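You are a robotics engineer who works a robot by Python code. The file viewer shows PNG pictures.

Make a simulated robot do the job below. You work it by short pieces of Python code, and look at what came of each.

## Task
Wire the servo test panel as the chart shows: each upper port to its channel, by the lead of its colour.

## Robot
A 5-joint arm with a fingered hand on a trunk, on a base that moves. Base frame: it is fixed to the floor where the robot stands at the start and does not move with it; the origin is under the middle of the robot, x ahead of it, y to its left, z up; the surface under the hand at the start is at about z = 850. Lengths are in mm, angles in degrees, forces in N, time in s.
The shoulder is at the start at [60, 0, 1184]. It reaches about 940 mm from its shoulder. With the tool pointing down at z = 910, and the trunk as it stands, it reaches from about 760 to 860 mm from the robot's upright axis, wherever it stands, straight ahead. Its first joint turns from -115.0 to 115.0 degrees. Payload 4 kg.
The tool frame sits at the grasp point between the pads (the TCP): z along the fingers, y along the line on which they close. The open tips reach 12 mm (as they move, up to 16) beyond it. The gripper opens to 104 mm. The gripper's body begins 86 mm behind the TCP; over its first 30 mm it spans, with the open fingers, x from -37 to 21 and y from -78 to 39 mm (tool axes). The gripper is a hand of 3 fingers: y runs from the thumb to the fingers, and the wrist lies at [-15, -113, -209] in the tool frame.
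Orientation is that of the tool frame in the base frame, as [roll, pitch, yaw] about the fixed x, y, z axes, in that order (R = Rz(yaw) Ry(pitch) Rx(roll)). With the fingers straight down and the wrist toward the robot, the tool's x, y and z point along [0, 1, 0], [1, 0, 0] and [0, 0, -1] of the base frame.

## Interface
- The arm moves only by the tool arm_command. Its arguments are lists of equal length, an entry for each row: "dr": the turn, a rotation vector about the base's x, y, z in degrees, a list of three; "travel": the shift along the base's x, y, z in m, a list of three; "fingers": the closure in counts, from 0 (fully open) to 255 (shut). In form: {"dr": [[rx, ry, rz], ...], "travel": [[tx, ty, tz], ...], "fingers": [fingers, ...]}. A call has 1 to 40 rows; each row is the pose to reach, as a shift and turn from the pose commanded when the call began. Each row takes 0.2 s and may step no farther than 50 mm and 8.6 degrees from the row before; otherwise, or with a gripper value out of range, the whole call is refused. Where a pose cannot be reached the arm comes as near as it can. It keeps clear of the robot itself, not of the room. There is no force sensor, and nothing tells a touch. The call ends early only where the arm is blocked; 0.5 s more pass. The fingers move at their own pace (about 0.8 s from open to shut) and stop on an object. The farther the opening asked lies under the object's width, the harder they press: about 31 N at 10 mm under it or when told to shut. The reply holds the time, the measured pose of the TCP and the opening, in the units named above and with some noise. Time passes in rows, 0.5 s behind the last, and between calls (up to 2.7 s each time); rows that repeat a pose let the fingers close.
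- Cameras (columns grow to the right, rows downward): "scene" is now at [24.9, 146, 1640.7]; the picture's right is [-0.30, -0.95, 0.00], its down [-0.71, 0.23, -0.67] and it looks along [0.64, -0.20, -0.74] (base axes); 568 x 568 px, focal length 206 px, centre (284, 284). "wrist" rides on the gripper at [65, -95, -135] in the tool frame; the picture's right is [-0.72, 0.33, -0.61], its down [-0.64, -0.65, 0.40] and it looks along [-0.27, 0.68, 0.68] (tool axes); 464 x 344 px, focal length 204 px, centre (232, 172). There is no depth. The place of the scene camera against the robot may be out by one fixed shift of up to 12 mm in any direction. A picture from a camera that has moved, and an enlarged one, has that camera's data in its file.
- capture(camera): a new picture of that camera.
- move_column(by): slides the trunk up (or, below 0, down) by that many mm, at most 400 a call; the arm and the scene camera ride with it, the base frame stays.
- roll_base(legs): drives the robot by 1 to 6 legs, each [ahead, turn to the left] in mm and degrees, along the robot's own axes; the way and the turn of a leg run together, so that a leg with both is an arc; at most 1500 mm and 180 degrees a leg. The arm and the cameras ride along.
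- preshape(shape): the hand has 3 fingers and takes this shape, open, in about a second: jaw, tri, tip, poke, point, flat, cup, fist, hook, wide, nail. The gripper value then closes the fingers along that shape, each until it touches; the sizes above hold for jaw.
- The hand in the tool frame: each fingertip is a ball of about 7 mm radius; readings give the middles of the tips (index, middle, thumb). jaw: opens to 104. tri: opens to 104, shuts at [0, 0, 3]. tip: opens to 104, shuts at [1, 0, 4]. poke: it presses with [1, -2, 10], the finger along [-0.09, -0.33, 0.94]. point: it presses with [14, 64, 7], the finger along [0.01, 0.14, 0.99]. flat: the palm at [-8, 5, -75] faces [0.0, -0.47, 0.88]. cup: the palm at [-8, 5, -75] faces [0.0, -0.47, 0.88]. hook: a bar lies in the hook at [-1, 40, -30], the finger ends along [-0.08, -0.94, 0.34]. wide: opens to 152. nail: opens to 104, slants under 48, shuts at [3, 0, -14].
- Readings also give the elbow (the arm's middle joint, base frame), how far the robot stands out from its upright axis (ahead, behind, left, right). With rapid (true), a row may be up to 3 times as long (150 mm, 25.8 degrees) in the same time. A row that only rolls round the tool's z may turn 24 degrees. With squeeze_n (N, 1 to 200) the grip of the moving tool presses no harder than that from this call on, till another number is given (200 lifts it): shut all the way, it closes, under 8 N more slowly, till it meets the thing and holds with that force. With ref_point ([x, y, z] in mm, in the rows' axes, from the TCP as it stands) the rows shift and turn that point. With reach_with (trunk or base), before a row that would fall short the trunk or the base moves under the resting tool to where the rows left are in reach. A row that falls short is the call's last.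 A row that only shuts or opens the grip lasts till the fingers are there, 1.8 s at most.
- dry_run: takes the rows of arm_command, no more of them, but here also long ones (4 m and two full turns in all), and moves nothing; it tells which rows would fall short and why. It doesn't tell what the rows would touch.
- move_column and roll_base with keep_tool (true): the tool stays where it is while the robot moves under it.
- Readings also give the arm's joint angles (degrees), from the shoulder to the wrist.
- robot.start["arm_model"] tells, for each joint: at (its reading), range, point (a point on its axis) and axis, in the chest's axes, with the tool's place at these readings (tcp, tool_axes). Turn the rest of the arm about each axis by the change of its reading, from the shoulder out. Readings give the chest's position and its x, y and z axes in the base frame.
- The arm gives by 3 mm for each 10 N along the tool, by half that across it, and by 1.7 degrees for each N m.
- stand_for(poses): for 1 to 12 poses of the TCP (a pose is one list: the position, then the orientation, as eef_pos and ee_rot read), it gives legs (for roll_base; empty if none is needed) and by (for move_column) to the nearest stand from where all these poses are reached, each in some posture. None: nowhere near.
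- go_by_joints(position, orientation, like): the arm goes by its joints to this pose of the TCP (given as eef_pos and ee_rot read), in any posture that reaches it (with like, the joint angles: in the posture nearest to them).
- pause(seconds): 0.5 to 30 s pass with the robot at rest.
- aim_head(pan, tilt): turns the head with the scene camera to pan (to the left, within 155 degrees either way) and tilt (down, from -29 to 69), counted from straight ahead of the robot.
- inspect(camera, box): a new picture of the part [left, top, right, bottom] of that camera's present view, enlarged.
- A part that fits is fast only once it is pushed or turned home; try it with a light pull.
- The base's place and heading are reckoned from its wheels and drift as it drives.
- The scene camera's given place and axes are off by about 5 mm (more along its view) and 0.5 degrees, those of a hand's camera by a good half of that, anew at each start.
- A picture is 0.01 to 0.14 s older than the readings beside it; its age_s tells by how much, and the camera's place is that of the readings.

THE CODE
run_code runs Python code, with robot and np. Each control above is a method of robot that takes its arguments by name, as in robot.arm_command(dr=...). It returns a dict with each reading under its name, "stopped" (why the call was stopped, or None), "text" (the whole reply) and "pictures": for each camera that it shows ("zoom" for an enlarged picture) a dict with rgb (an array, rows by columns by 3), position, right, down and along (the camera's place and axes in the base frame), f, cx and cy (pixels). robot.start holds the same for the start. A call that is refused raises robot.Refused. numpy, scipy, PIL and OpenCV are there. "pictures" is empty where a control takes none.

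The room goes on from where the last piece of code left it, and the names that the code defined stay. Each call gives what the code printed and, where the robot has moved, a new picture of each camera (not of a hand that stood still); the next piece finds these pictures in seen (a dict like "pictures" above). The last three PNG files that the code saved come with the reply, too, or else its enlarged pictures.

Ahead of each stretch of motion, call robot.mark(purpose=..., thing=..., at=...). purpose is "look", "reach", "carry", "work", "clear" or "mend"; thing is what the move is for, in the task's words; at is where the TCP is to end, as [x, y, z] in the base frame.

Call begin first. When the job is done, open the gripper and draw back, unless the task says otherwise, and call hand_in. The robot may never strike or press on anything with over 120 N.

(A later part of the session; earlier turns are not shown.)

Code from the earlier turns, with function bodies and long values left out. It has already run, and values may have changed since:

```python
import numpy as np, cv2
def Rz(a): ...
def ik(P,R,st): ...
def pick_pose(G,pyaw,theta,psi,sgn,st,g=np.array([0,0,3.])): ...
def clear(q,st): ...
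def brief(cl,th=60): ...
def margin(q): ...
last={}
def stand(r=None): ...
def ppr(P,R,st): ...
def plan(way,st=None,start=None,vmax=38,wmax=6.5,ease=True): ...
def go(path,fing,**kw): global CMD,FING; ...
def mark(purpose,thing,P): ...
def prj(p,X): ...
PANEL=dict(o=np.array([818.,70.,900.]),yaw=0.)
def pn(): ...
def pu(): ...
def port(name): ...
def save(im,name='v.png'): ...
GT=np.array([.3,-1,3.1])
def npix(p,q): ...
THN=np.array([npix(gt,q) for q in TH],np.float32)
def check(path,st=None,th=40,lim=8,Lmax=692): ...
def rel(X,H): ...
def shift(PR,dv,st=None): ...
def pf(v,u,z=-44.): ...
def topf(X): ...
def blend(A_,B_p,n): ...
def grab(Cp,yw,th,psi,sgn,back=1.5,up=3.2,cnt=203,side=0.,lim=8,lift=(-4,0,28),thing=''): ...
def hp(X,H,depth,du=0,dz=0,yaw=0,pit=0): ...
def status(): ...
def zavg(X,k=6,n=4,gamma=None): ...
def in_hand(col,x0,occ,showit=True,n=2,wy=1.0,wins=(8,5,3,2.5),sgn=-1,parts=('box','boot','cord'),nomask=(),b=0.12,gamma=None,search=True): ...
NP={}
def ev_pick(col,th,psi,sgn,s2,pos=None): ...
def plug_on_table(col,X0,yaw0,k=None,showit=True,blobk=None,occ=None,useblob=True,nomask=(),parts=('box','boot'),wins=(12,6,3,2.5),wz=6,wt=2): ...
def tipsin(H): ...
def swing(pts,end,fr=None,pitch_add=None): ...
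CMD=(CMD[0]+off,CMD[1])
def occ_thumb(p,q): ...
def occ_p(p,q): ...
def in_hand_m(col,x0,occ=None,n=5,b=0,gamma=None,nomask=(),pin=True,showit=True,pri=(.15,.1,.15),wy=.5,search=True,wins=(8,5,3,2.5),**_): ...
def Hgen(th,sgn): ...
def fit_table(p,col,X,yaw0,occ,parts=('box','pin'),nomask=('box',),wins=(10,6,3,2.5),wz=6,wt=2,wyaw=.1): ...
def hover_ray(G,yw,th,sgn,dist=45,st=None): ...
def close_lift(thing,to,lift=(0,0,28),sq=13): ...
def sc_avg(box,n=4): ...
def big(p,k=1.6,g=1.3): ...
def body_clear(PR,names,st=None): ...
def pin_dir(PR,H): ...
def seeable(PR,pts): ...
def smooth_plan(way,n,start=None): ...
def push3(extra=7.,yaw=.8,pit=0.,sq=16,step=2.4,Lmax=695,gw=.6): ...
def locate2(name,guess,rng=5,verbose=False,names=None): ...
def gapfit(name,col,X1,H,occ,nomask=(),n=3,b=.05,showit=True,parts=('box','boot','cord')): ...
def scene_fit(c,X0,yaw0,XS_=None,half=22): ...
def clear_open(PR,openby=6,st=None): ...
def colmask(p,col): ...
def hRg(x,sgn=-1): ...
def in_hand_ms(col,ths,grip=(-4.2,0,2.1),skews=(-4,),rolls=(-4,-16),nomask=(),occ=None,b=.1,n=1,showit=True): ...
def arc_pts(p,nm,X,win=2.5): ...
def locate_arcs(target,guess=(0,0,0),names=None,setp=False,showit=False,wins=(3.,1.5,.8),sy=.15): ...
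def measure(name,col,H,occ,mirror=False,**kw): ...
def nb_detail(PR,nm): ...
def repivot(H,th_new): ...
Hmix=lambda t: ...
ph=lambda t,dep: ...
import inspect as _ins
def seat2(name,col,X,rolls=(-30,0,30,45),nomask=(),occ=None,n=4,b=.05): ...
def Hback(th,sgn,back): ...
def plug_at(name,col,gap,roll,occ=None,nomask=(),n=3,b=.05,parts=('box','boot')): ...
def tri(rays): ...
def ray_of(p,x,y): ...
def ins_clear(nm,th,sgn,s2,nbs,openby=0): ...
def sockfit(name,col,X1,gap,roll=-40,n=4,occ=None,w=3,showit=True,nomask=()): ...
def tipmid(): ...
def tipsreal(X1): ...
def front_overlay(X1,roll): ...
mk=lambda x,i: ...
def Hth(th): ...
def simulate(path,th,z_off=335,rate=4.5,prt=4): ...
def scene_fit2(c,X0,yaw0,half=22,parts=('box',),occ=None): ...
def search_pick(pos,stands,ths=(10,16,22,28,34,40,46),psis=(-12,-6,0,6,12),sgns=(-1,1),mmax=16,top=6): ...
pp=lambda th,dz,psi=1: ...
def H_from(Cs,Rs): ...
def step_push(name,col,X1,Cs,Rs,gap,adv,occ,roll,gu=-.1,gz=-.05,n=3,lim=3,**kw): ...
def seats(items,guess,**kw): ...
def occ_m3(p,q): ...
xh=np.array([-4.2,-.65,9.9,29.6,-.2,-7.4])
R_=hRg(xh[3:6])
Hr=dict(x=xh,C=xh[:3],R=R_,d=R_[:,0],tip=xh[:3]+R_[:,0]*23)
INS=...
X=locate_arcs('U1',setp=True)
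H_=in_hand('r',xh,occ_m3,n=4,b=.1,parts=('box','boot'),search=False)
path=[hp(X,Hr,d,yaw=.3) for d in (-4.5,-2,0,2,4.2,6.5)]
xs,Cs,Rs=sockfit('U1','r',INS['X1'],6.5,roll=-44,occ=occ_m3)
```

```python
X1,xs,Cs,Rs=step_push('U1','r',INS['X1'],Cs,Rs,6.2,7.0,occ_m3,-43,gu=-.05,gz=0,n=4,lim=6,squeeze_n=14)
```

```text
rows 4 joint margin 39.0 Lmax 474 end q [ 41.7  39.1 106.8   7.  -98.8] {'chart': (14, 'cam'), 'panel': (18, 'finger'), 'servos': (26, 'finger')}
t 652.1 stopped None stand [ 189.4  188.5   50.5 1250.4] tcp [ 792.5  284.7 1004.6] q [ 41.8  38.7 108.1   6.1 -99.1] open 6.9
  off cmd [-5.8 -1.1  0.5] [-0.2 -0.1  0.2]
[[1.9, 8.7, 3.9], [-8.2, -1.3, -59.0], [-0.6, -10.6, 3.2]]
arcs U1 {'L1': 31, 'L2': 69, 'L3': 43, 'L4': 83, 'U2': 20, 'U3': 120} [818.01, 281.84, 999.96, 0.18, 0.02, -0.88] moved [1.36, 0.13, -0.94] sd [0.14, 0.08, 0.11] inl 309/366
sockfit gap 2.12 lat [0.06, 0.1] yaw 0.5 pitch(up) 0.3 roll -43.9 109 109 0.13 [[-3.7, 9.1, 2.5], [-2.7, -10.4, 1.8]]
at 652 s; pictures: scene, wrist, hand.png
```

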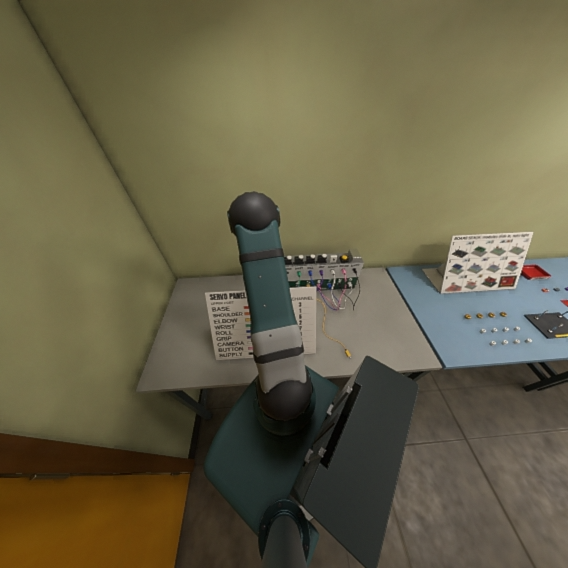

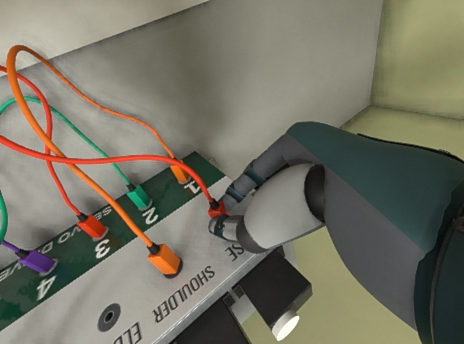

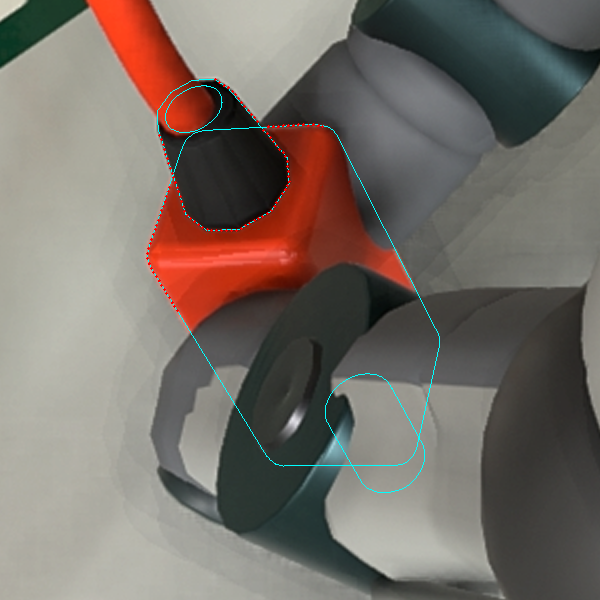

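```python
a=CMD; path=[shift(a,pn()*d-pu()*.04*d) for d in (1.7,3.4,5.0)]; check(path,lim=6); go(path,255); print(last['fingertips'])
X1=locate_arcs('U1',(3,0,-1)); xs,Cs,Rs=sockfit('U1','r',X1,.5,roll=-44,occ=occ_m3)
```

```text
rows 3 joint margin 40.6 Lmax 479 end q [ 41.8  39.6 105.6   7.6 -98.8] {'chart': (21, 'cam'), 'panel': (13, 'finger'), 'servos': (21, 'finger')}
t 652.8 stopped None stand [ 188.1  189.3   50.5 1252.4] tcp [ 796.3  282.8 1003.7] q [ 41.9  39.1 107.4   6.5 -99.2] open 6.9
  off cmd [-7.1 -2.8 -0.4] [-0.1 -0.1  0.3]
[[1.9, 8.2, 4.3], [-8.2, -1.3, -59.0], [-0.6, -11.0, 2.8]]
arcs U1 {'L1': 25, 'L2': 69, 'L3': 45, 'L4': 83, 'U1': 6, 'U2': 20, 'U3': 120} [820.71, 281.47, 1000.48, 0.21, -0.03, -0.95] moved [4.07, -0.25, -0.42] sd [0.14, 0.08, 0.1] inl 299/368
sockfit gap 0.33 lat [-0.01, 0.09] yaw 0.3 pitch(up) 1.1 roll -44.4 113 113 0.11 [[-3.1, 8.9, 2.0], [-2.3, -10.5, 1.9]]
at 653 s; pictures: scene, wrist, hand.png
```

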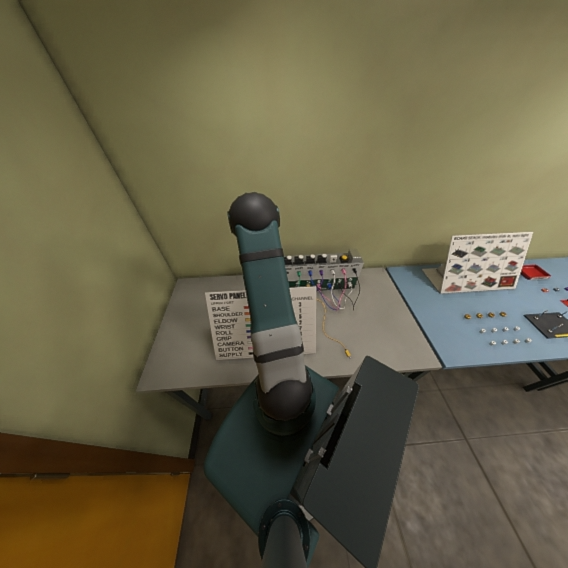

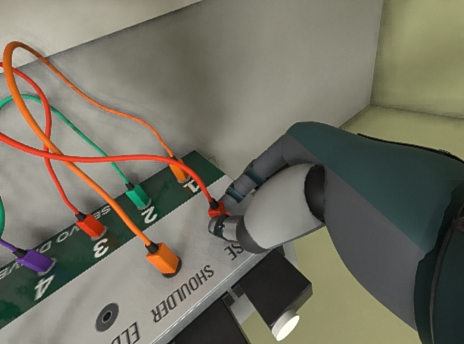

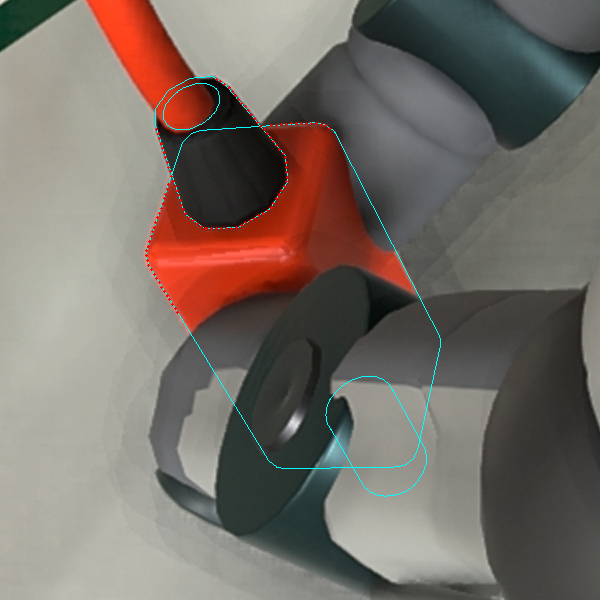

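```python
a=shift(CMD,pn()*.8+np.array([0,0,.4])); path=[a]+[shift(a,-pn()*d+pu()*u_+np.array([0,0,z_])) for d,u_,z_ in ((2.5,.1,0),(5.2,.2,0),(7.2,.3,0))]
mark("work","light pull on red plug",path[-1][0]); go(path,255); print(last['fingertips'])
X1=locate_arcs('U1',(-1.5,0,-.5)); xs,Cs,Rs=sockfit('U1','r',X1,.5,roll=-44,occ=occ_m3)
yy=scene_fit('y',pf(*NP['y'][0]),195); save(yy[2],'v.png')
```

```text
t 653.8 stopped None stand [ 189.   188.8   50.5 1253.1] tcp [ 793.9  283.4 1004.2] q [ 41.8  38.7 108.2   5.8 -99.1] open 6.6
  off cmd [-3.1 -2.5 -0.3] [-0.1 -0.3  0.2]
[[1.9, 8.2, 4.3], [-8.2, -1.3, -59.0], [-0.6, -11.1, 1.9]]
arcs U1 {'L1': 33, 'L2': 69, 'L3': 43, 'L4': 83, 'U1': 19, 'U2': 20, 'U3': 120} [815.51, 281.89, 1000.36, 0.09, 0.17, -0.86] moved [-1.14, 0.18, -0.54] sd [0.13, 0.08, 0.1] inl 316/387
sockfit gap 0.17 lat [0.04, 0.14] yaw 0.2 pitch(up) -0.4 roll -44.6 97 97 0.14 [[-4.4, 8.8, 2.0], [-4.4, -10.8, 2.5]]
y [-362.8 -122.3  -43.7] 193.9 96 95
at 654 s; pictures: scene, wrist, hand.png, v.png
```

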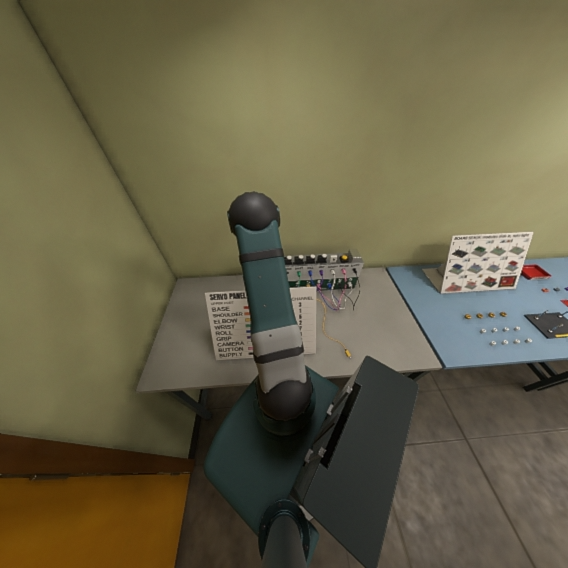

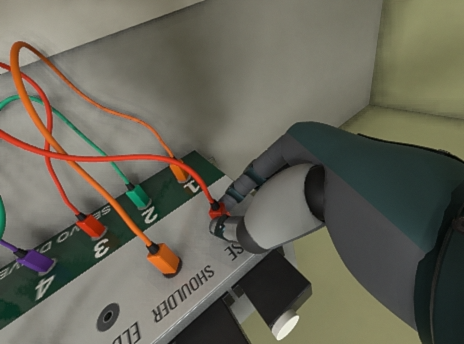

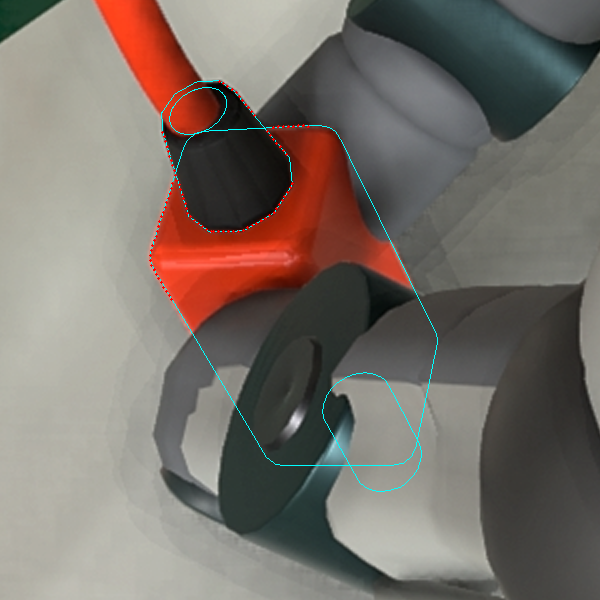

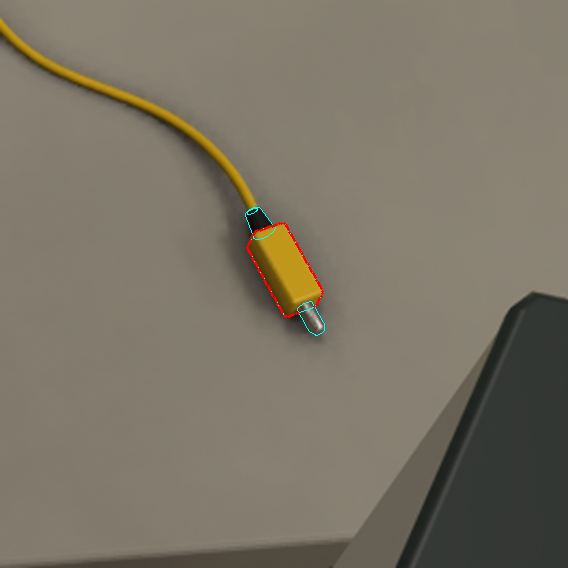

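```python
import linecache
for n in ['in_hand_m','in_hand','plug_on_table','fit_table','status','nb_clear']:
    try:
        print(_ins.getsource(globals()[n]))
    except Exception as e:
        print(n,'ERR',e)
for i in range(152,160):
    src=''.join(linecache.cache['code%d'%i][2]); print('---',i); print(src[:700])
print(stand(), topf(CMD[0]), ppr(*CMD,stand()))
save(big(sc_avg([0,0,568,568],2),1.6,1.0),'a.png')
```

```text
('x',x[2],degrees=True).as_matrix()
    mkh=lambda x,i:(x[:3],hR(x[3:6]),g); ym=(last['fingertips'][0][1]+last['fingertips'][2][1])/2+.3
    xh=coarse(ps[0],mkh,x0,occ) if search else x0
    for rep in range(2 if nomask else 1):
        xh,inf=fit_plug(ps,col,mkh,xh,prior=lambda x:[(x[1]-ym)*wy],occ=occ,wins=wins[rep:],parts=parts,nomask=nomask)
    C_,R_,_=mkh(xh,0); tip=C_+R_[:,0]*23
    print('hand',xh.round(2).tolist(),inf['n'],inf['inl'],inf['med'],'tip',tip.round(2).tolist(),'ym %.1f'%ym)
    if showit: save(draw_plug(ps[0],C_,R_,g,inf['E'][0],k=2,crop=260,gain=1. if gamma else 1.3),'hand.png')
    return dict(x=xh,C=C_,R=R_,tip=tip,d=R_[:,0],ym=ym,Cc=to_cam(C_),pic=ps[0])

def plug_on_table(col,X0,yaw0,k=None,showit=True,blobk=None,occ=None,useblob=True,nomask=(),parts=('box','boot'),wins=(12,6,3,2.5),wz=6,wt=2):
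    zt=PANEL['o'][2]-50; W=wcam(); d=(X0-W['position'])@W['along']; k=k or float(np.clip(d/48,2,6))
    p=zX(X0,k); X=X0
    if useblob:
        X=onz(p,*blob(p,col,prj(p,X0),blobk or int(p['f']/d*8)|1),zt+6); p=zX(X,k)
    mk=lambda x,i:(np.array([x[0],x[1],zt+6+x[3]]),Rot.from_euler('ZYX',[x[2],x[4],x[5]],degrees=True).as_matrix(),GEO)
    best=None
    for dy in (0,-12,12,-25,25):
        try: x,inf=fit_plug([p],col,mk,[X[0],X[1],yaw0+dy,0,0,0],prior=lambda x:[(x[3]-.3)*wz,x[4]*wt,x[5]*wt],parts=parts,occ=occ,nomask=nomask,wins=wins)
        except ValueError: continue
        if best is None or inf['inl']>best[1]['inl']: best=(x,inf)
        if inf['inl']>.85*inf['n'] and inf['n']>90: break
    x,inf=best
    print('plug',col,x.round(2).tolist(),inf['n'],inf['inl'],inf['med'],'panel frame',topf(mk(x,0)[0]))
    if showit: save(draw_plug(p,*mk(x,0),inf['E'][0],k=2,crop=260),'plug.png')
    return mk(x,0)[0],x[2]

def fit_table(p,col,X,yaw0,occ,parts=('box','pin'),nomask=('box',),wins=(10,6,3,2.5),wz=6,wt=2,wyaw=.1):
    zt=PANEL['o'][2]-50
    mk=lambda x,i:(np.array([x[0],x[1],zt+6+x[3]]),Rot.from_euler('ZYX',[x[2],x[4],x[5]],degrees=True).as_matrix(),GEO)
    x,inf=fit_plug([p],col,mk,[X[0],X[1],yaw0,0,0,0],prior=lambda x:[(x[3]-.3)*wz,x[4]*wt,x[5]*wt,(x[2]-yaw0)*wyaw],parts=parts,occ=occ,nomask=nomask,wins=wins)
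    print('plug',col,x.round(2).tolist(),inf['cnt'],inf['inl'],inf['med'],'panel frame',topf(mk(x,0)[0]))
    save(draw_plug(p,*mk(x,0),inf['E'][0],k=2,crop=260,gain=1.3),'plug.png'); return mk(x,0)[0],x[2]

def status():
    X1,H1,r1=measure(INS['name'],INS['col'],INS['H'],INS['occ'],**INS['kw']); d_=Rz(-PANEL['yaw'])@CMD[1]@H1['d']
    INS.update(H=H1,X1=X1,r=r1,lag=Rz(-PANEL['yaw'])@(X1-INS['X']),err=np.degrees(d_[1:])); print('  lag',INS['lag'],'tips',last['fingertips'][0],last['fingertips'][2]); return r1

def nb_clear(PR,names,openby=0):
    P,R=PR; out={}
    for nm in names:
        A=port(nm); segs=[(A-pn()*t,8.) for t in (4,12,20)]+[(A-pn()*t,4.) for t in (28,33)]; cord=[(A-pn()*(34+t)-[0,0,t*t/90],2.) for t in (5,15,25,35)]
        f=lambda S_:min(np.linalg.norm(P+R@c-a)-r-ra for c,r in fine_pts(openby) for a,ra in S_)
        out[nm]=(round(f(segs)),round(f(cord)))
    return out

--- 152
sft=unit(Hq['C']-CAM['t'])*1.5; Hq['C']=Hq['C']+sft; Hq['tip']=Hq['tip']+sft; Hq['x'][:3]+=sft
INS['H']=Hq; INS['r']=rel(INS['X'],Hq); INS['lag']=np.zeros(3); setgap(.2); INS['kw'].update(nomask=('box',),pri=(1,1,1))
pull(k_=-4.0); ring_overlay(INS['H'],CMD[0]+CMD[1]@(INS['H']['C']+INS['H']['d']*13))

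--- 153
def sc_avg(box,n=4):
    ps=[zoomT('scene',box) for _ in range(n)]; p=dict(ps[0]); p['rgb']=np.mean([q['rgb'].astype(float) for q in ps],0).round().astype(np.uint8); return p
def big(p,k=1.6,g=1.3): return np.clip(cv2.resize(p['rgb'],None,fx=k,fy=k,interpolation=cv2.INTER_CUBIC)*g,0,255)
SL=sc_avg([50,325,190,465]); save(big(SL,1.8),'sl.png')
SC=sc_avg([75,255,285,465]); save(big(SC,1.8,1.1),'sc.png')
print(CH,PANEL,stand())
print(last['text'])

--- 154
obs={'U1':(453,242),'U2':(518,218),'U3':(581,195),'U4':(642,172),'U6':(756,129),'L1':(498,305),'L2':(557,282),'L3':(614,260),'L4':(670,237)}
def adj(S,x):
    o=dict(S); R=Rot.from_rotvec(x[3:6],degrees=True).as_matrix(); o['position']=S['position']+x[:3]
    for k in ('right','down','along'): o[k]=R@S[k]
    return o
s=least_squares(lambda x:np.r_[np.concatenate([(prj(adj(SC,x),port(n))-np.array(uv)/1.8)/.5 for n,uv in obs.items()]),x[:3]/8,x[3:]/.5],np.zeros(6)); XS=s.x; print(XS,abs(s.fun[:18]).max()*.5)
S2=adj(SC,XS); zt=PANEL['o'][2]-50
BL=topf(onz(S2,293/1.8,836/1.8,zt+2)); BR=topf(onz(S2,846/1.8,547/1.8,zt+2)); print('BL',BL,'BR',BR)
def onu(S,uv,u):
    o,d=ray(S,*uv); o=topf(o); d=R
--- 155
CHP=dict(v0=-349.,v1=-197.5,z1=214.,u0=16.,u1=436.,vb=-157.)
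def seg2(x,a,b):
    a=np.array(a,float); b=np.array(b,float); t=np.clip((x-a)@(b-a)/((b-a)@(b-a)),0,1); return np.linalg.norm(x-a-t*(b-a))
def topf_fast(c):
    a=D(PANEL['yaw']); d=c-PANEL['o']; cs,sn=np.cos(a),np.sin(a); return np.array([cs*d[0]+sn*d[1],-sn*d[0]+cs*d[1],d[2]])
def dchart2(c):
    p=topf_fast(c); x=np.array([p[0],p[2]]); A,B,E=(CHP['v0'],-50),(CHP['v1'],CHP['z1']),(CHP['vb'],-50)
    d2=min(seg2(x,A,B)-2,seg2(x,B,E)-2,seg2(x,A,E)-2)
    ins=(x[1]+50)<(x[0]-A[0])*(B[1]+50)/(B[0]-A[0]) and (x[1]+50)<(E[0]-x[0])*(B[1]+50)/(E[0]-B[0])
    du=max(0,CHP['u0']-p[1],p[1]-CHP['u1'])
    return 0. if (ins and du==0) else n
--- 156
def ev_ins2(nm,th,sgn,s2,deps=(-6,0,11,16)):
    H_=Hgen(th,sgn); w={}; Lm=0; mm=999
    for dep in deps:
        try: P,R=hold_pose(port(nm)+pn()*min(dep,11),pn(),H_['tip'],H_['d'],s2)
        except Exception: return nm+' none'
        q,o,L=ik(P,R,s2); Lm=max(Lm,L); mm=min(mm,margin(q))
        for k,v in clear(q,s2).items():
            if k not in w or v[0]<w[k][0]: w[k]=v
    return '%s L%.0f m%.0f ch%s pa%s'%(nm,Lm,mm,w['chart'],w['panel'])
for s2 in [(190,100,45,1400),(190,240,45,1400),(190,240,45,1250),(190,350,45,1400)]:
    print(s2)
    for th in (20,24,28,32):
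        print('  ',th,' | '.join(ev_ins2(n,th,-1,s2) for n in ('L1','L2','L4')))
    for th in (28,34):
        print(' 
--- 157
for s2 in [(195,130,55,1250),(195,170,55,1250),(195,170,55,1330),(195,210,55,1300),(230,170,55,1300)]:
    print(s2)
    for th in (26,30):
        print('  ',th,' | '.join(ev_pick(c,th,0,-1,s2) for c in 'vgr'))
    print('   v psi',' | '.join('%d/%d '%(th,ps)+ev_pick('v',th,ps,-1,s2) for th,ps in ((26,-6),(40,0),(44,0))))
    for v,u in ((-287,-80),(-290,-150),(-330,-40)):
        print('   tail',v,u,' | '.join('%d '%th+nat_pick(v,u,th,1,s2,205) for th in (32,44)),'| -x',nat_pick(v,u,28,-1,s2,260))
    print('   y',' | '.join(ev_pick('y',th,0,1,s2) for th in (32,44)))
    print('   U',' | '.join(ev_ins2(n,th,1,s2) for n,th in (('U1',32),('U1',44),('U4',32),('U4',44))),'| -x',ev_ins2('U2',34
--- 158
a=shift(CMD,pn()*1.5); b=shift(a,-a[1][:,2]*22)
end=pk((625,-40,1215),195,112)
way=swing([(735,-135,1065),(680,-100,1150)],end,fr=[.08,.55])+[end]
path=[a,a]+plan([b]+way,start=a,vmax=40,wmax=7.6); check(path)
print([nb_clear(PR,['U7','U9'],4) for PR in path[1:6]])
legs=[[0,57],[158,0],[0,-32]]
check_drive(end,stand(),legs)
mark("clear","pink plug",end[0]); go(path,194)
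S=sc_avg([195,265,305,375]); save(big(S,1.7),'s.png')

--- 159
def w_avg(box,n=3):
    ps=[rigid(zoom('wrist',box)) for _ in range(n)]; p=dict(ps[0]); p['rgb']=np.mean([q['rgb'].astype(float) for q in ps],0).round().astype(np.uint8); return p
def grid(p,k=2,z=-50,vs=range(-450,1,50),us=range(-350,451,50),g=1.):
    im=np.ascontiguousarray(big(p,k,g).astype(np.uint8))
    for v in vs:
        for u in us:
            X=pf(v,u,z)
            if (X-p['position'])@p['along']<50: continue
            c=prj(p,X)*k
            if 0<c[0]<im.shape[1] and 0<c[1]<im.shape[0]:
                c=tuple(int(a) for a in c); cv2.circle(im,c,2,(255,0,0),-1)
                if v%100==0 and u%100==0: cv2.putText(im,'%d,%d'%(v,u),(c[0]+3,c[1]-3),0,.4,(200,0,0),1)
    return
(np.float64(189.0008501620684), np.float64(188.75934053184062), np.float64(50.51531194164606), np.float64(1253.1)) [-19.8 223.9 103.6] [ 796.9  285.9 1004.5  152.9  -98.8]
at 654 s; pictures: a.png
```

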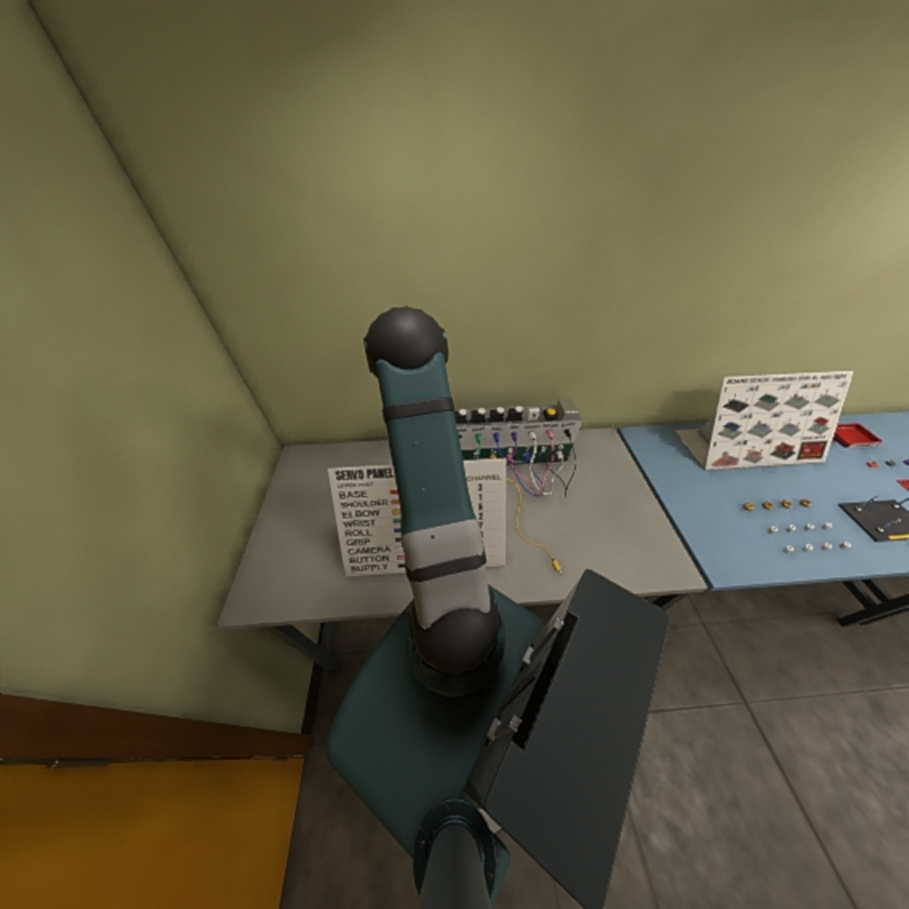

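```python
st=stand()
G=pf(-362.8,-122.3,-44); yw=194+PANEL['yaw']
for th in (26,28,30,32,34,36,40,44):
    P,R,m=pick_pose(G+[0,0,2],yw,th,0,1,st,GT); q,o,L=ik(P,R,st)
    print(th,'mis %.1f'%m,'L %.0f'%L,q,'mar %.1f'%margin(q),brief(clear(q,st),40),'|',ins_clear('U3',th,1,st,['U2','U4']))
```

```text
26 mis -0.5 L 557 [  97.5   67.9   86.4   69.8 -141. ] mar 14.5 {'table': (15, 'finger')} | U3 L476 m37 ch(45, 'flange') pa(11, 'finger') roll -144 {'U2': (35, 46), 'U4': (6, 12)} {'U2': (42, 50), 'U4': (6, 7)}
28 mis -2.1 L 562 [  97.4   68.8   85.    71.4 -138.5] mar 14.6 {'table': (15, 'finger')} | U3 L470 m36 ch(40, 'flange') pa(11, 'finger') roll -143 {'U2': (35, 46), 'U4': (7, 12)} {'U2': (42, 49), 'U4': (7, 7)}
30 mis -3.7 L 568 [  97.3   69.9   83.4   73.  -136.2] mar 14.7 {'table': (14, 'finger')} | U3 L464 m34 ch(35, 'flange') pa(12, 'finger') roll -143 {'U2': (35, 46), 'U4': (7, 11)} {'U2': (41, 49), 'U4': (7, 6)}
32 mis -5.1 L 574 [  97.2   70.9   81.8   74.7 -133.9] mar 14.8 {'table': (14, 'finger')} | U3 L458 m33 ch(30, 'flange') pa(12, 'finger') roll -143 {'U2': (35, 46), 'U4': (7, 10)} {'U2': (41, 49), 'U4': (7, 5)}
34 mis -6.5 L 579 [  97.1   72.    80.1   76.4 -131.7] mar 14.9 {'table': (14, 'finger')} | U3 L452 m32 ch(25, 'flange') pa(12, 'finger') roll -142 {'U2': (35, 46), 'U4': (7, 9)} {'U2': (41, 48), 'U4': (7, 5)}
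36 mis -7.8 L 585 [  97.    73.2   78.3   78.2 -129.6] mar 15.0 {'table': (14, 'finger')} | U3 L447 m31 ch(20, 'flange') pa(13, 'finger') roll -142 {'U2': (35, 46), 'U4': (6, 8)} {'U2': (41, 48), 'U4': (8, 4)}
40 mis -10.2 L 597 [  96.9   75.6   74.7   82.  -125.6] mar 15.1 {'table': (13, 'finger')} | U3 L437 m29 ch(10, 'flange') pa(14, 'finger') roll -141 {'U2': (35, 46), 'U4': (6, 6)} {'U2': (41, 48), 'U4': (7, 4)}
44 mis -12.3 L 609 [  96.8   78.2   70.8   85.9 -121.9] mar 15.2 {'table': (13, 'finger')} | U3 L427 m27 ch(1, 'flange') pa(15, 'finger') roll -140 {'U2': (35, 46), 'U4': (6, 5)} {'U2': (41, 47), 'U4': (7, 4)}
at 654 s; pictures: none, as the robot has not moved
```

```python
for psi in (-6,-3,0,3,6): print(psi,[ev_pick('y',th,psi,1,st,((-362.8,-122.3),194)) for th in (30,33)])
hov=hover_ray(G,yw,32,1,46); print(topf(hov[0]),ppr(*hov,st)[3:]); print(ppr(*hp(port('U3'),Hgen(32,1),0),st)[3:])
a=shift(CMD,pn()*1.2); b0=shift(a,-a[1][:,2]*7+pn()*1); b=shift(a,-a[1][:,2]*22+pn()*3); print(topf(b[0]))
way=[b]+swing([pf(-52,195,168),pf(-72,85,195),pf(-125,-45,205),pf(-240,-135,165),pf(-335,-135,65)],hov,fr=[.01,.12,.35,.72,.96],pitch_add=[8,6,2,0,0])+[hov]
path=[b0]+plan(way,start=b0,vmax=40,wmax=7.5); check(path,lim=0)
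for p_ in path: q=ik(*p_,st)[0]; print(topf(p_[0]).round(0),brief(clear(q,st),45),{k:(v[0][0],v[1][0]) for k,v in body_clear(p_,['U2','U4']).items()})
```

```text
-6 ["y mis  -1.1 L 585 mar  14 chart (93, 'knuckle')", "y mis  -3.2 L 593 mar  15 chart (93, 'knuckle')"]
-3 ["y mis  -2.3 L 576 mar  15 chart (91, 'knuckle')", "y mis  -4.4 L 584 mar  15 chart (91, 'knuckle')"]
0 ["y mis  -3.7 L 568 mar  15 chart (89, 'knuckle')", "y mis  -5.8 L 576 mar  15 chart (90, 'knuckle')"]
3 ["y mis  -5.3 L 559 mar  15 chart (87, 'knuckle')", "y mis  -7.4 L 568 mar  15 chart (88, 'knuckle')"]
6 ["y mis  -7.1 L 551 mar  15 chart (86, 'knuckle')", "y mis  -9.2 L 561 mar  15 chart (87, 'knuckle')"]
[-352.6 -143.7   -0.1] [ 227.4 -133.9]
[154.6 100.3]
[-27.4 235.2 118.3]
rows 21 joint margin 13.4 Lmax 582 end q [  98.6   67.6   79.5   80.3 -133.9] {'chart': (19, 'cam'), 'panel': (21, 'finger'), 'servos': (29, 'finger')}
[-21. 228. 108.] {'chart': (19, 'cam'), 'panel': (21, 'finger'), 'servos': (29, 'finger')} {'U2': (46, 52), 'U4': (149, 155)}
[-30. 235. 122.] {'chart': (22, 'cam'), 'panel': (30, 'finger'), 'servos': (38, 'finger')} {'U2': (62, 65), 'U4': (160, 165)}
[-44. 216. 152.] {'panel': (44, 'finger')} {'U2': (75, 77), 'U4': (156, 160)}
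[-55. 186. 172.] {} {'U2': (73, 73), 'U4': (145, 148)}
[-61. 150. 184.] {} {'U2': (76, 75), 'U4': (131, 132)}
[-66. 113. 191.] {} {'U2': (89, 88), 'U4': (112, 112)}
[-74.  76. 196.] {} {'U2': (112, 111), 'U4': (100, 99)}
[-85.  40. 200.] {} {'U2': (133, 132), 'U4': (100, 97)}
[-99.   5. 203.] {} {'U2': (159, 158), 'U4': (113, 109)}
[-115.  -30.  205.] {} {'U2': (187, 186), 'U4': (132, 129)}
[-137.  -61.  204.] {} {'U2': (215, 213), 'U4': (152, 147)}
[-162.  -89.  198.] {} {'U2': (242, 238), 'U4': (175, 167)}
[-190. -113.  188.] {} {'U2': (269, 263), 'U4': (197, 188)}
[-221. -131.  175.] {} {'U2': (293, 284), 'U4': (219, 206)}
[-254. -135.  157.] {} {'U2': (310, 296), 'U4': (237, 219)}
[-283. -135.  133.] {} {'U2': (322, 304), 'U4': (249, 227)}
[-309. -135.  105.] {} {'U2': (332, 312), 'U4': (260, 234)}
[-331. -135.   74.] {} {'U2': (343, 318), 'U4': (271, 239)}
[-345. -137.   38.] {} {'U2': (352, 324), 'U4': (280, 244)}
[-351. -142.   13.] {} {'U2': (361, 330), 'U4': (286, 250)}
[-353. -144.   -0.] {} {'U2': (364, 333), 'U4': (288, 252)}
at 654 s; pictures: none, as the robot has not moved
```

```python
mark("clear","red plug in BASE",path[2][0]); go([a],198); go(path[:3],196)
import io,contextlib
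try:
    seats([('U1','r',(-44,)),('U2','o',(-52,))],(0,0,0))
except Exception as e: print(e)
```

```text
t 654.4 stopped None stand [ 191.4  189.1   50.5 1252.1] tcp [ 796.7  283.5 1003.4] q [ 41.9  38.9 107.8   5.9 -99.2] open 10.8
  off cmd [-1.4 -2.4 -1.1] [-0.1 -0.3  0.2]
t 655.6 stopped None stand [ 191.7  189.3   50.5 1252. ] tcp [ 770.6  277.4 1051.7] q [ 42.2  31.  109.7  16.8 -99.1] open 24.9
  off cmd [-2.3 -0.7 -1.1] [-0.  -0.2  0. ]
arcs U1 {'L1': 26, 'L2': 68, 'L3': 41, 'L4': 80, 'L5': 58, 'U1': 21, 'U2': 22, 'U3': 120, 'U4': 72} [814.93, 280.54, 1001.28, 0.07, 0.31, -0.83] moved [-1.71, -1.17, 0.38] sd [0.09, 0.04, 0.09] inl 431/508
seat U1 r gap -0.18 [-0.0, -0.0, -0.1, 0.0, -44.0] 204 202 0.12
arcs U2 {'L1': 28, 'L2': 68, 'L3': 41, 'L4': 80, 'L5': 59, 'U1': 21, 'U2': 23, 'U3': 120, 'U4': 71} [814.13, 225.55, 1001.22, 0.07, 0.3, -0.83] moved [-1.86, -1.16, 0.32] sd [0.08, 0.04, 0.08] inl 438/511
seat U2 o gap 0.43 [-0.1, -0.0, 0.3, -2.2, -51.2] 228 226 0.13
at 656 s; pictures: scene, wrist, v.png
```

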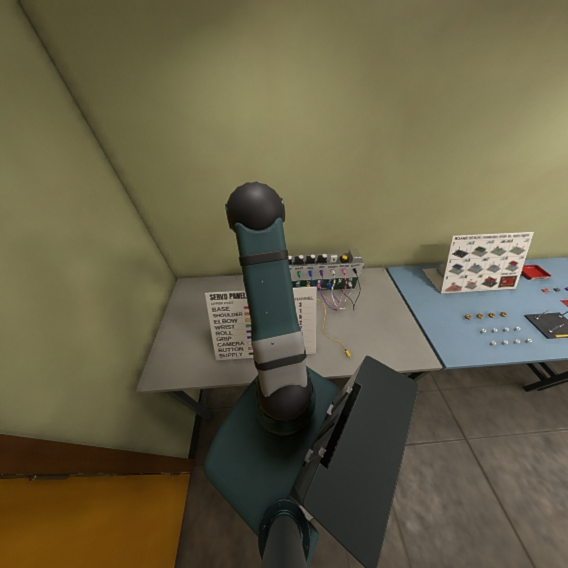

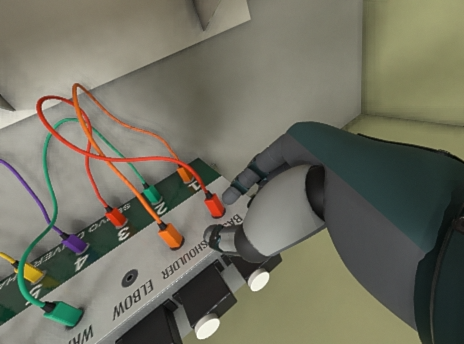

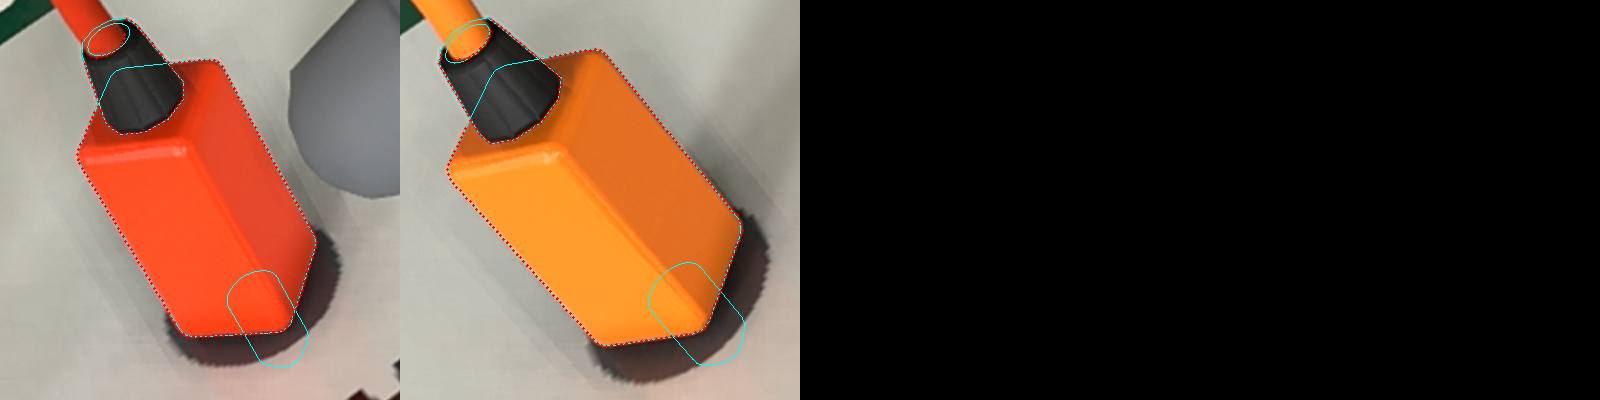

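```python
st=stand()
way=swing([pf(-72,85,195),pf(-125,-45,205),pf(-240,-135,165),pf(-335,-135,65)],hov,fr=[.11,.35,.72,.96],pitch_add=[-1,-5,-2,0])+[hov]
path=plan(way,vmax=40,wmax=7.5); check(path,lim=25)
mark("reach","yellow lead's free plug",hov[0]); go(path,199)
Cy,yy_=plug_on_table('y',G,yw,useblob=False,occ=occ_thumb,parts=('box','pin'))
```

```text
rows 19 joint margin 13.0 Lmax 580 end q [  99.    67.3   79.9   80.1 -134.1] {}
t 660.0 stopped None stand [ 191.2  188.8   50.5 1252.1] tcp [456.9 -80.2 900.3] q [  99.3   67.3   80.    80.  -134.4] open 23.2
  off cmd [-2.8 -2.5 -0.5] [ 0.1 -0.1 -0. ]
plug y [450.91, -52.89, 192.89, 0.29, 0.0, 0.0] 61 59 0.14 panel frame [-361.7 -119.   -43.7]
at 660 s; pictures: scene, wrist, plug.png
```

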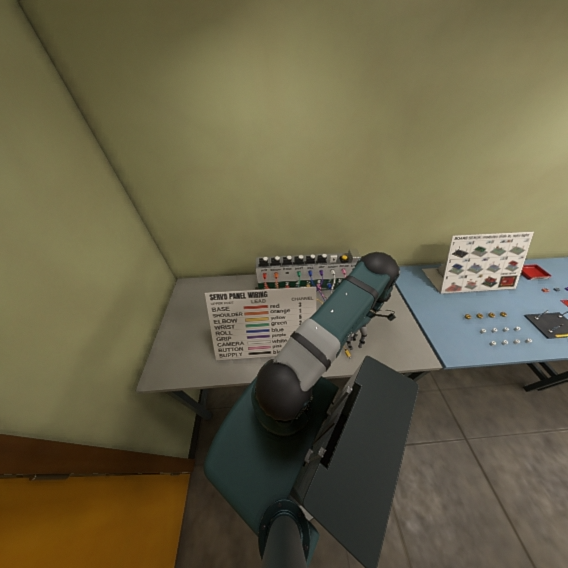

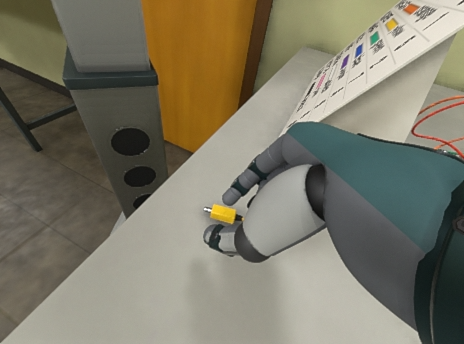

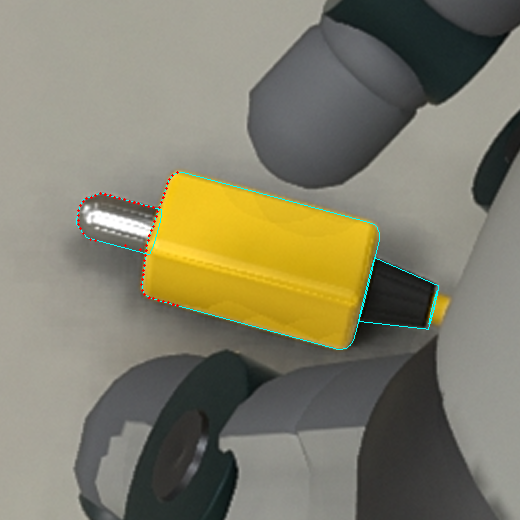

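```python
Cy,yy_=plug_on_table('y',Cy,yy_,useblob=False,occ=None,parts=('box','pin','boot'),wz=.7,wt=.7,showit=False)
print([round(pick_pose(Cy+[0,0,2],yy_,32,ps,1,st,GT)[2],1) for ps in (0,-2,-4)])
Cu=Cy.copy(); Cu[2]=PANEL['o'][2]-43.7 if abs(Cy[2]-(PANEL['o'][2]-43.7))>1.5 else Cy[2]
grab(Cy,yy_,32,-2,1,back=3.5,up=2.4,cnt=199,lim=8,thing="yellow lead's free plug")
C3,y3=fit_table(zavg(Cy,6,3),'y',Cy,yy_,occ_p,parts=('box','pin'),nomask=(),wz=.5)
R2=Rz(y3); print([(R2.T@(CMD[0]+CMD[1]@np.array(t)-C3)).round(1) for t in (last['fingertips'][0],last['fingertips'][2])])
```

```text
plug y [450.77, -52.62, 192.83, -0.11, 0.34, 1.58] 188 181 0.14 panel frame [-361.8 -118.7  -44.1]
[-4.5, -3.5, -2.7]
mis -2.9
rows 7 joint margin 13.5 Lmax 578 end q [  96.5   71.5   80.9   76.6 -135.4] {'table': (15, 'finger')}
t 661.6 stopped None stand [ 191.3  189.    50.5 1252.2] tcp [455.4 -52.9 863.7] q [  96.8   71.3   81.    76.5 -135.7] open 23.7
  off cmd [-0.5 -2.2  2. ] [ 0.1 -0.3 -0.2]
[[0.1, 18.7, 4.2], [-8.1, -4.0, -47.7], [0.0, -18.8, 3.4]]
plug y [449.49, -52.94, 193.32, -1.93, 0.06, 0.37] [{'box': 100, 'pin': 49}] 140 0.27 panel frame [-363.1 -119.   -45.9]
[array([ -5.6, -19.7,   3.9]), array([-3.8, 17.8,  3.2])]
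at 662 s; pictures: scene, wrist, tips.png, plug.png
```

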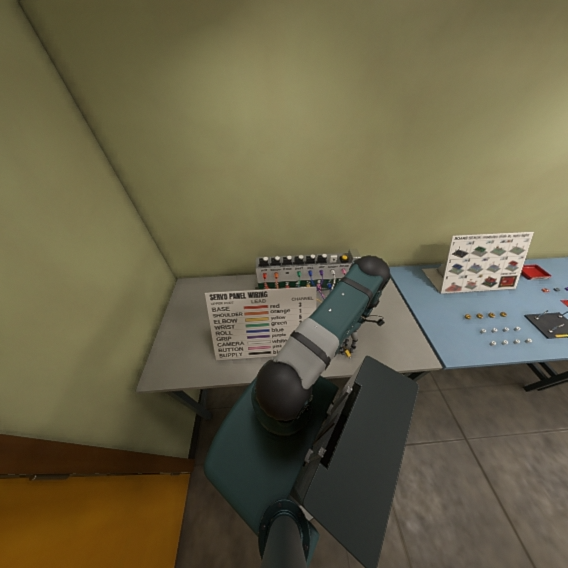

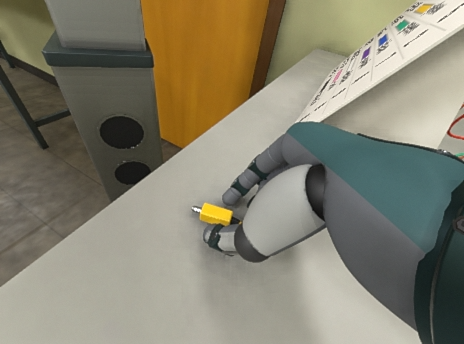

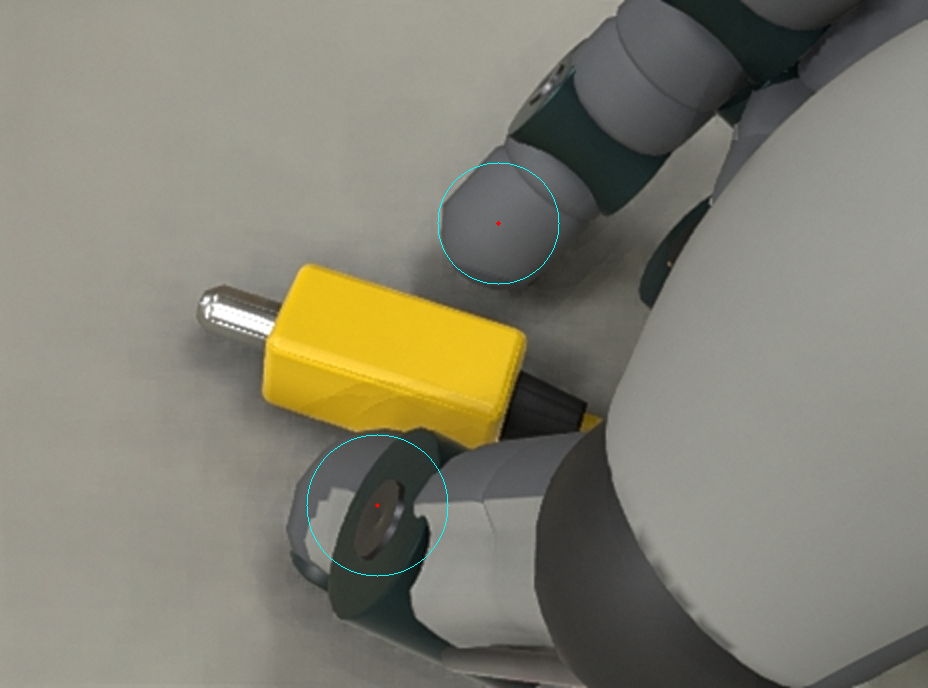

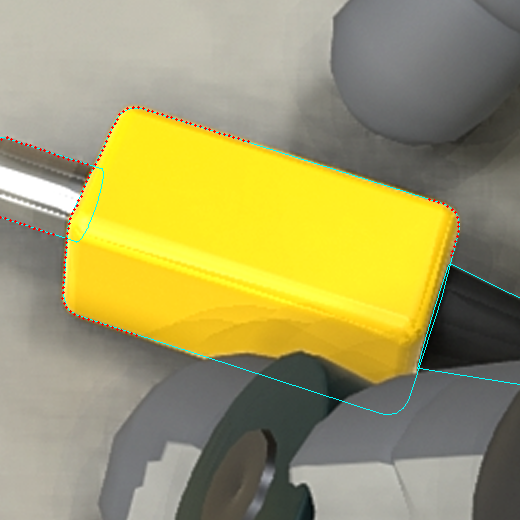

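```python
a=shift(CMD,R2@np.array([.4,.8,-1.6])); check([a],lim=8); go([a],199)
Cin=CMD[1].T@(C3-CMD[0]); print(Cin)
close_lift("yellow lead's second plug to ELBOW",port('U3')-pn()*45,lift=(8,0,30),sq=13)
Hy=in_hand_m('y',np.r_[Cin,32,0,0],b=0); tipsin(Hy)
```

```text
rows 1 joint margin 15.3 Lmax 578 end q [  96.7   71.9   80.5   76.6 -135.5] {'table': (14, 'finger')}
t 662.2 stopped None stand [ 191.1  189.1   50.5 1252.2] tcp [456.3 -51.4 862. ] q [  96.6   71.4   80.8   76.5 -135.5] open 21.5
  off cmd [0.7 0.1 1.9] [-0.3 -0.3  0.1]
[ 2.7 -0.6  7.7]
t 663.3 stopped None stand [ 191.2  188.8   50.5 1252. ] tcp [455.8 -54.4 861.7] q [  96.8   71.5   80.7   76.5 -135.5] open 6.6
  off cmd [ 0.1 -2.9  1.6] [-0.2 -0.2 -0. ]
[1.1, 9.6, 5.0] [2.8, -13.2, 2.9]
t 664.9 stopped None stand [ 191.3  188.8   50.5 1252.1] tcp [462.6 -54.1 889.8] q [  96.    68.    82.4   78.7 -135.8] open 4.7
  off cmd [-1.1 -2.6 -0.3] [ 0.2 -0.1 -0.1]
[1.1, 9.4, 4.0] [0.5, -12.7, 3.4]
hand [2.42, -1.56, 9.69, 33.11, -6.58, 3.17] [{'box': 99, 'pin': 57}] 156 0.13 tip [21.56, -4.19, 22.17] sd(v,u,z) [0.03, 0.05, 0.09] box only [2.5, -1.7, 9.5, 32.2, -7.3, 2.1] ym -1.3
tips in plug frame [array([-5.4, 10.2, -4.6]), array([ -3.7, -11.9,  -3.6])]
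at 665 s; pictures: scene, wrist, hand.png
```

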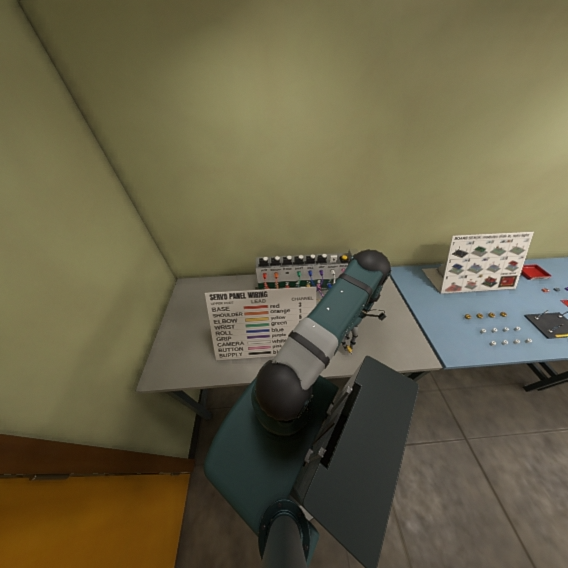

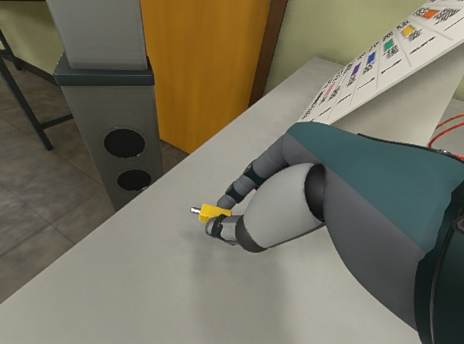

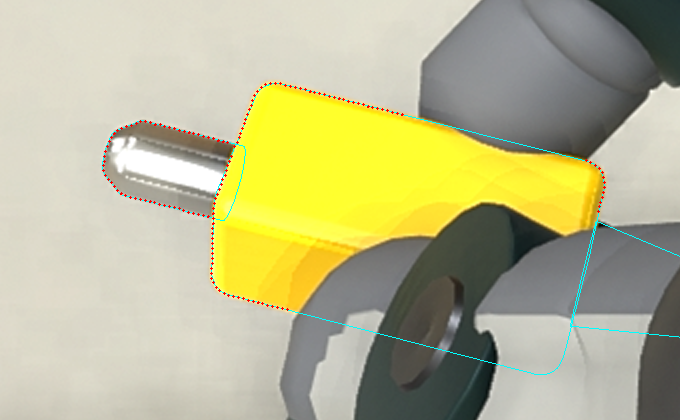

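```python
save(big(sc_avg([250,245,380,375],3),1.8,1.2),'a.png')
X=port('U3'); end=hp(X,Hy,-16,dz=3); print(topf(end[0]),ppr(*end,st)[3:],ppr(*CMD,st)[3:],topf(CMD[0]))
way=swing([pf(-295,-128,45),pf(-215,-125,110),pf(-140,-75,160),pf(-85,10,170),pf(-60,85,150)],end,fr=[.1,.35,.62,.86,.98],pitch_add=[0,0,0,3,4])+[end]
path=plan(way,vmax=32,wmax=7.8); check(path,lim=-99)
for p_ in path:
    q=ik(*p_,st)[0]; B=p_[0]+p_[1]@(Hy['C']-Hy['d']*21)
    print(topf(p_[0]).round(0),pin_dir(p_,Hy),round(np.linalg.norm(B-port('L5')+pn()*34)),brief(clear(q,st),45),{k:(v[0][0],v[1][0]) for k,v in body_clear(p_,['U2','U4','U5','U6']).items() if min(v[0][0],v[1][0])<40})
```

```text
[-46.5 105.1 107.7] [158.3 106.3] [ 229.  -135.5] [-348.9 -117.4  -10.8]
rows 32 joint margin 17.2 Lmax 601 end q [ 60.8  35.1 115.3   7.9 106.4] {'chart': (26, 'flange')}
[-339. -120.    0.] (195, 1, np.float64(-1.0)) 314 {} {}
[-319. -125.   21.] (191, 4, np.float64(-0.98)) 299 {} {}
[-302. -128.   39.] (186, 7, np.float64(-0.96)) 287 {} {}
[-288. -128.   51.] (181, 9, np.float64(-0.93)) 278 {} {}
[-276. -128.   62.] (174, 11, np.float64(-0.89)) 270 {} {}
[-265. -127.   72.] (168, 11, np.float64(-0.84)) 264 {} {}
[-255. -127.   80.] (161, 11, np.float64(-0.8)) 260 {} {}
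[-245. -127.   87.] (155, 10, np.float64(-0.75)) 256 {} {}
[-236. -126.   94.] (148, 8, np.float64(-0.7)) 253 {} {}
[-227. -126.  101.] (141, 6, np.float64(-0.66)) 251 {} {}
[-219. -125.  107.] (134, 3, np.float64(-0.62)) 249 {} {}
[-209. -124.  114.] (128, 1, np.float64(-0.59)) 246 {} {}
[-200. -122.  121.] (121, -2, np.float64(-0.56)) 244 {} {}
[-191. -118.  128.] (114, -6, np.float64(-0.54)) 241 {} {}
[-182. -112.  135.] (108, -9, np.float64(-0.53)) 238 {} {}
[-173. -105.  142.] (101, -12, np.float64(-0.52)) 234 {} {}
[-164.  -98.  148.] (94, -15, np.float64(-0.53)) 230 {} {}
[-155.  -90.  154.] (86, -17, np.float64(-0.54)) 225 {} {}
[-147.  -81.  158.] (79, -19, np.float64(-0.55)) 221 {} {}
[-138.  -73.  160.] (71, -20, np.float64(-0.57)) 215 {} {}
[-130.  -64.  163.] (63, -21, np.float64(-0.6)) 209 {} {}
[-122.  -54.  165.] (55, -21, np.float64(-0.62)) 203 {} {}
[-114.  -42.  167.] (47, -21, np.float64(-0.65)) 198 {} {}
[-105.  -29.  168.] (39, -20, np.float64(-0.68)) 192 {} {}
[-97. -15. 169.] (31, -18, np.float64(-0.7)) 187 {} {}
[-89.   2. 170.] (23, -16, np.float64(-0.72)) 183 {} {}
[-81.  21. 169.] (16, -14, np.float64(-0.74)) 180 {} {}
[-73.  45. 165.] (9, -11, np.float64(-0.74)) 178 {} {}
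[-65.  73. 156.] (3, -7, np.float64(-0.73)) 177 {} {}
[-55.  94. 137.] (0, -4, np.float64(-0.73)) 170 {} {'U4': (37, 34)}
[-49. 102. 118.] (359, -1, np.float64(-0.73)) 158 {'chart': (33, 'flange')} {'U4': (26, 23)}
[-46. 105. 108.] (359, 0, np.float64(-0.73)) 153 {'chart': (26, 'flange'), 'panel': (44, 'thumb')} {'U4': (25, 18)}
at 665 s; pictures: a.png
```

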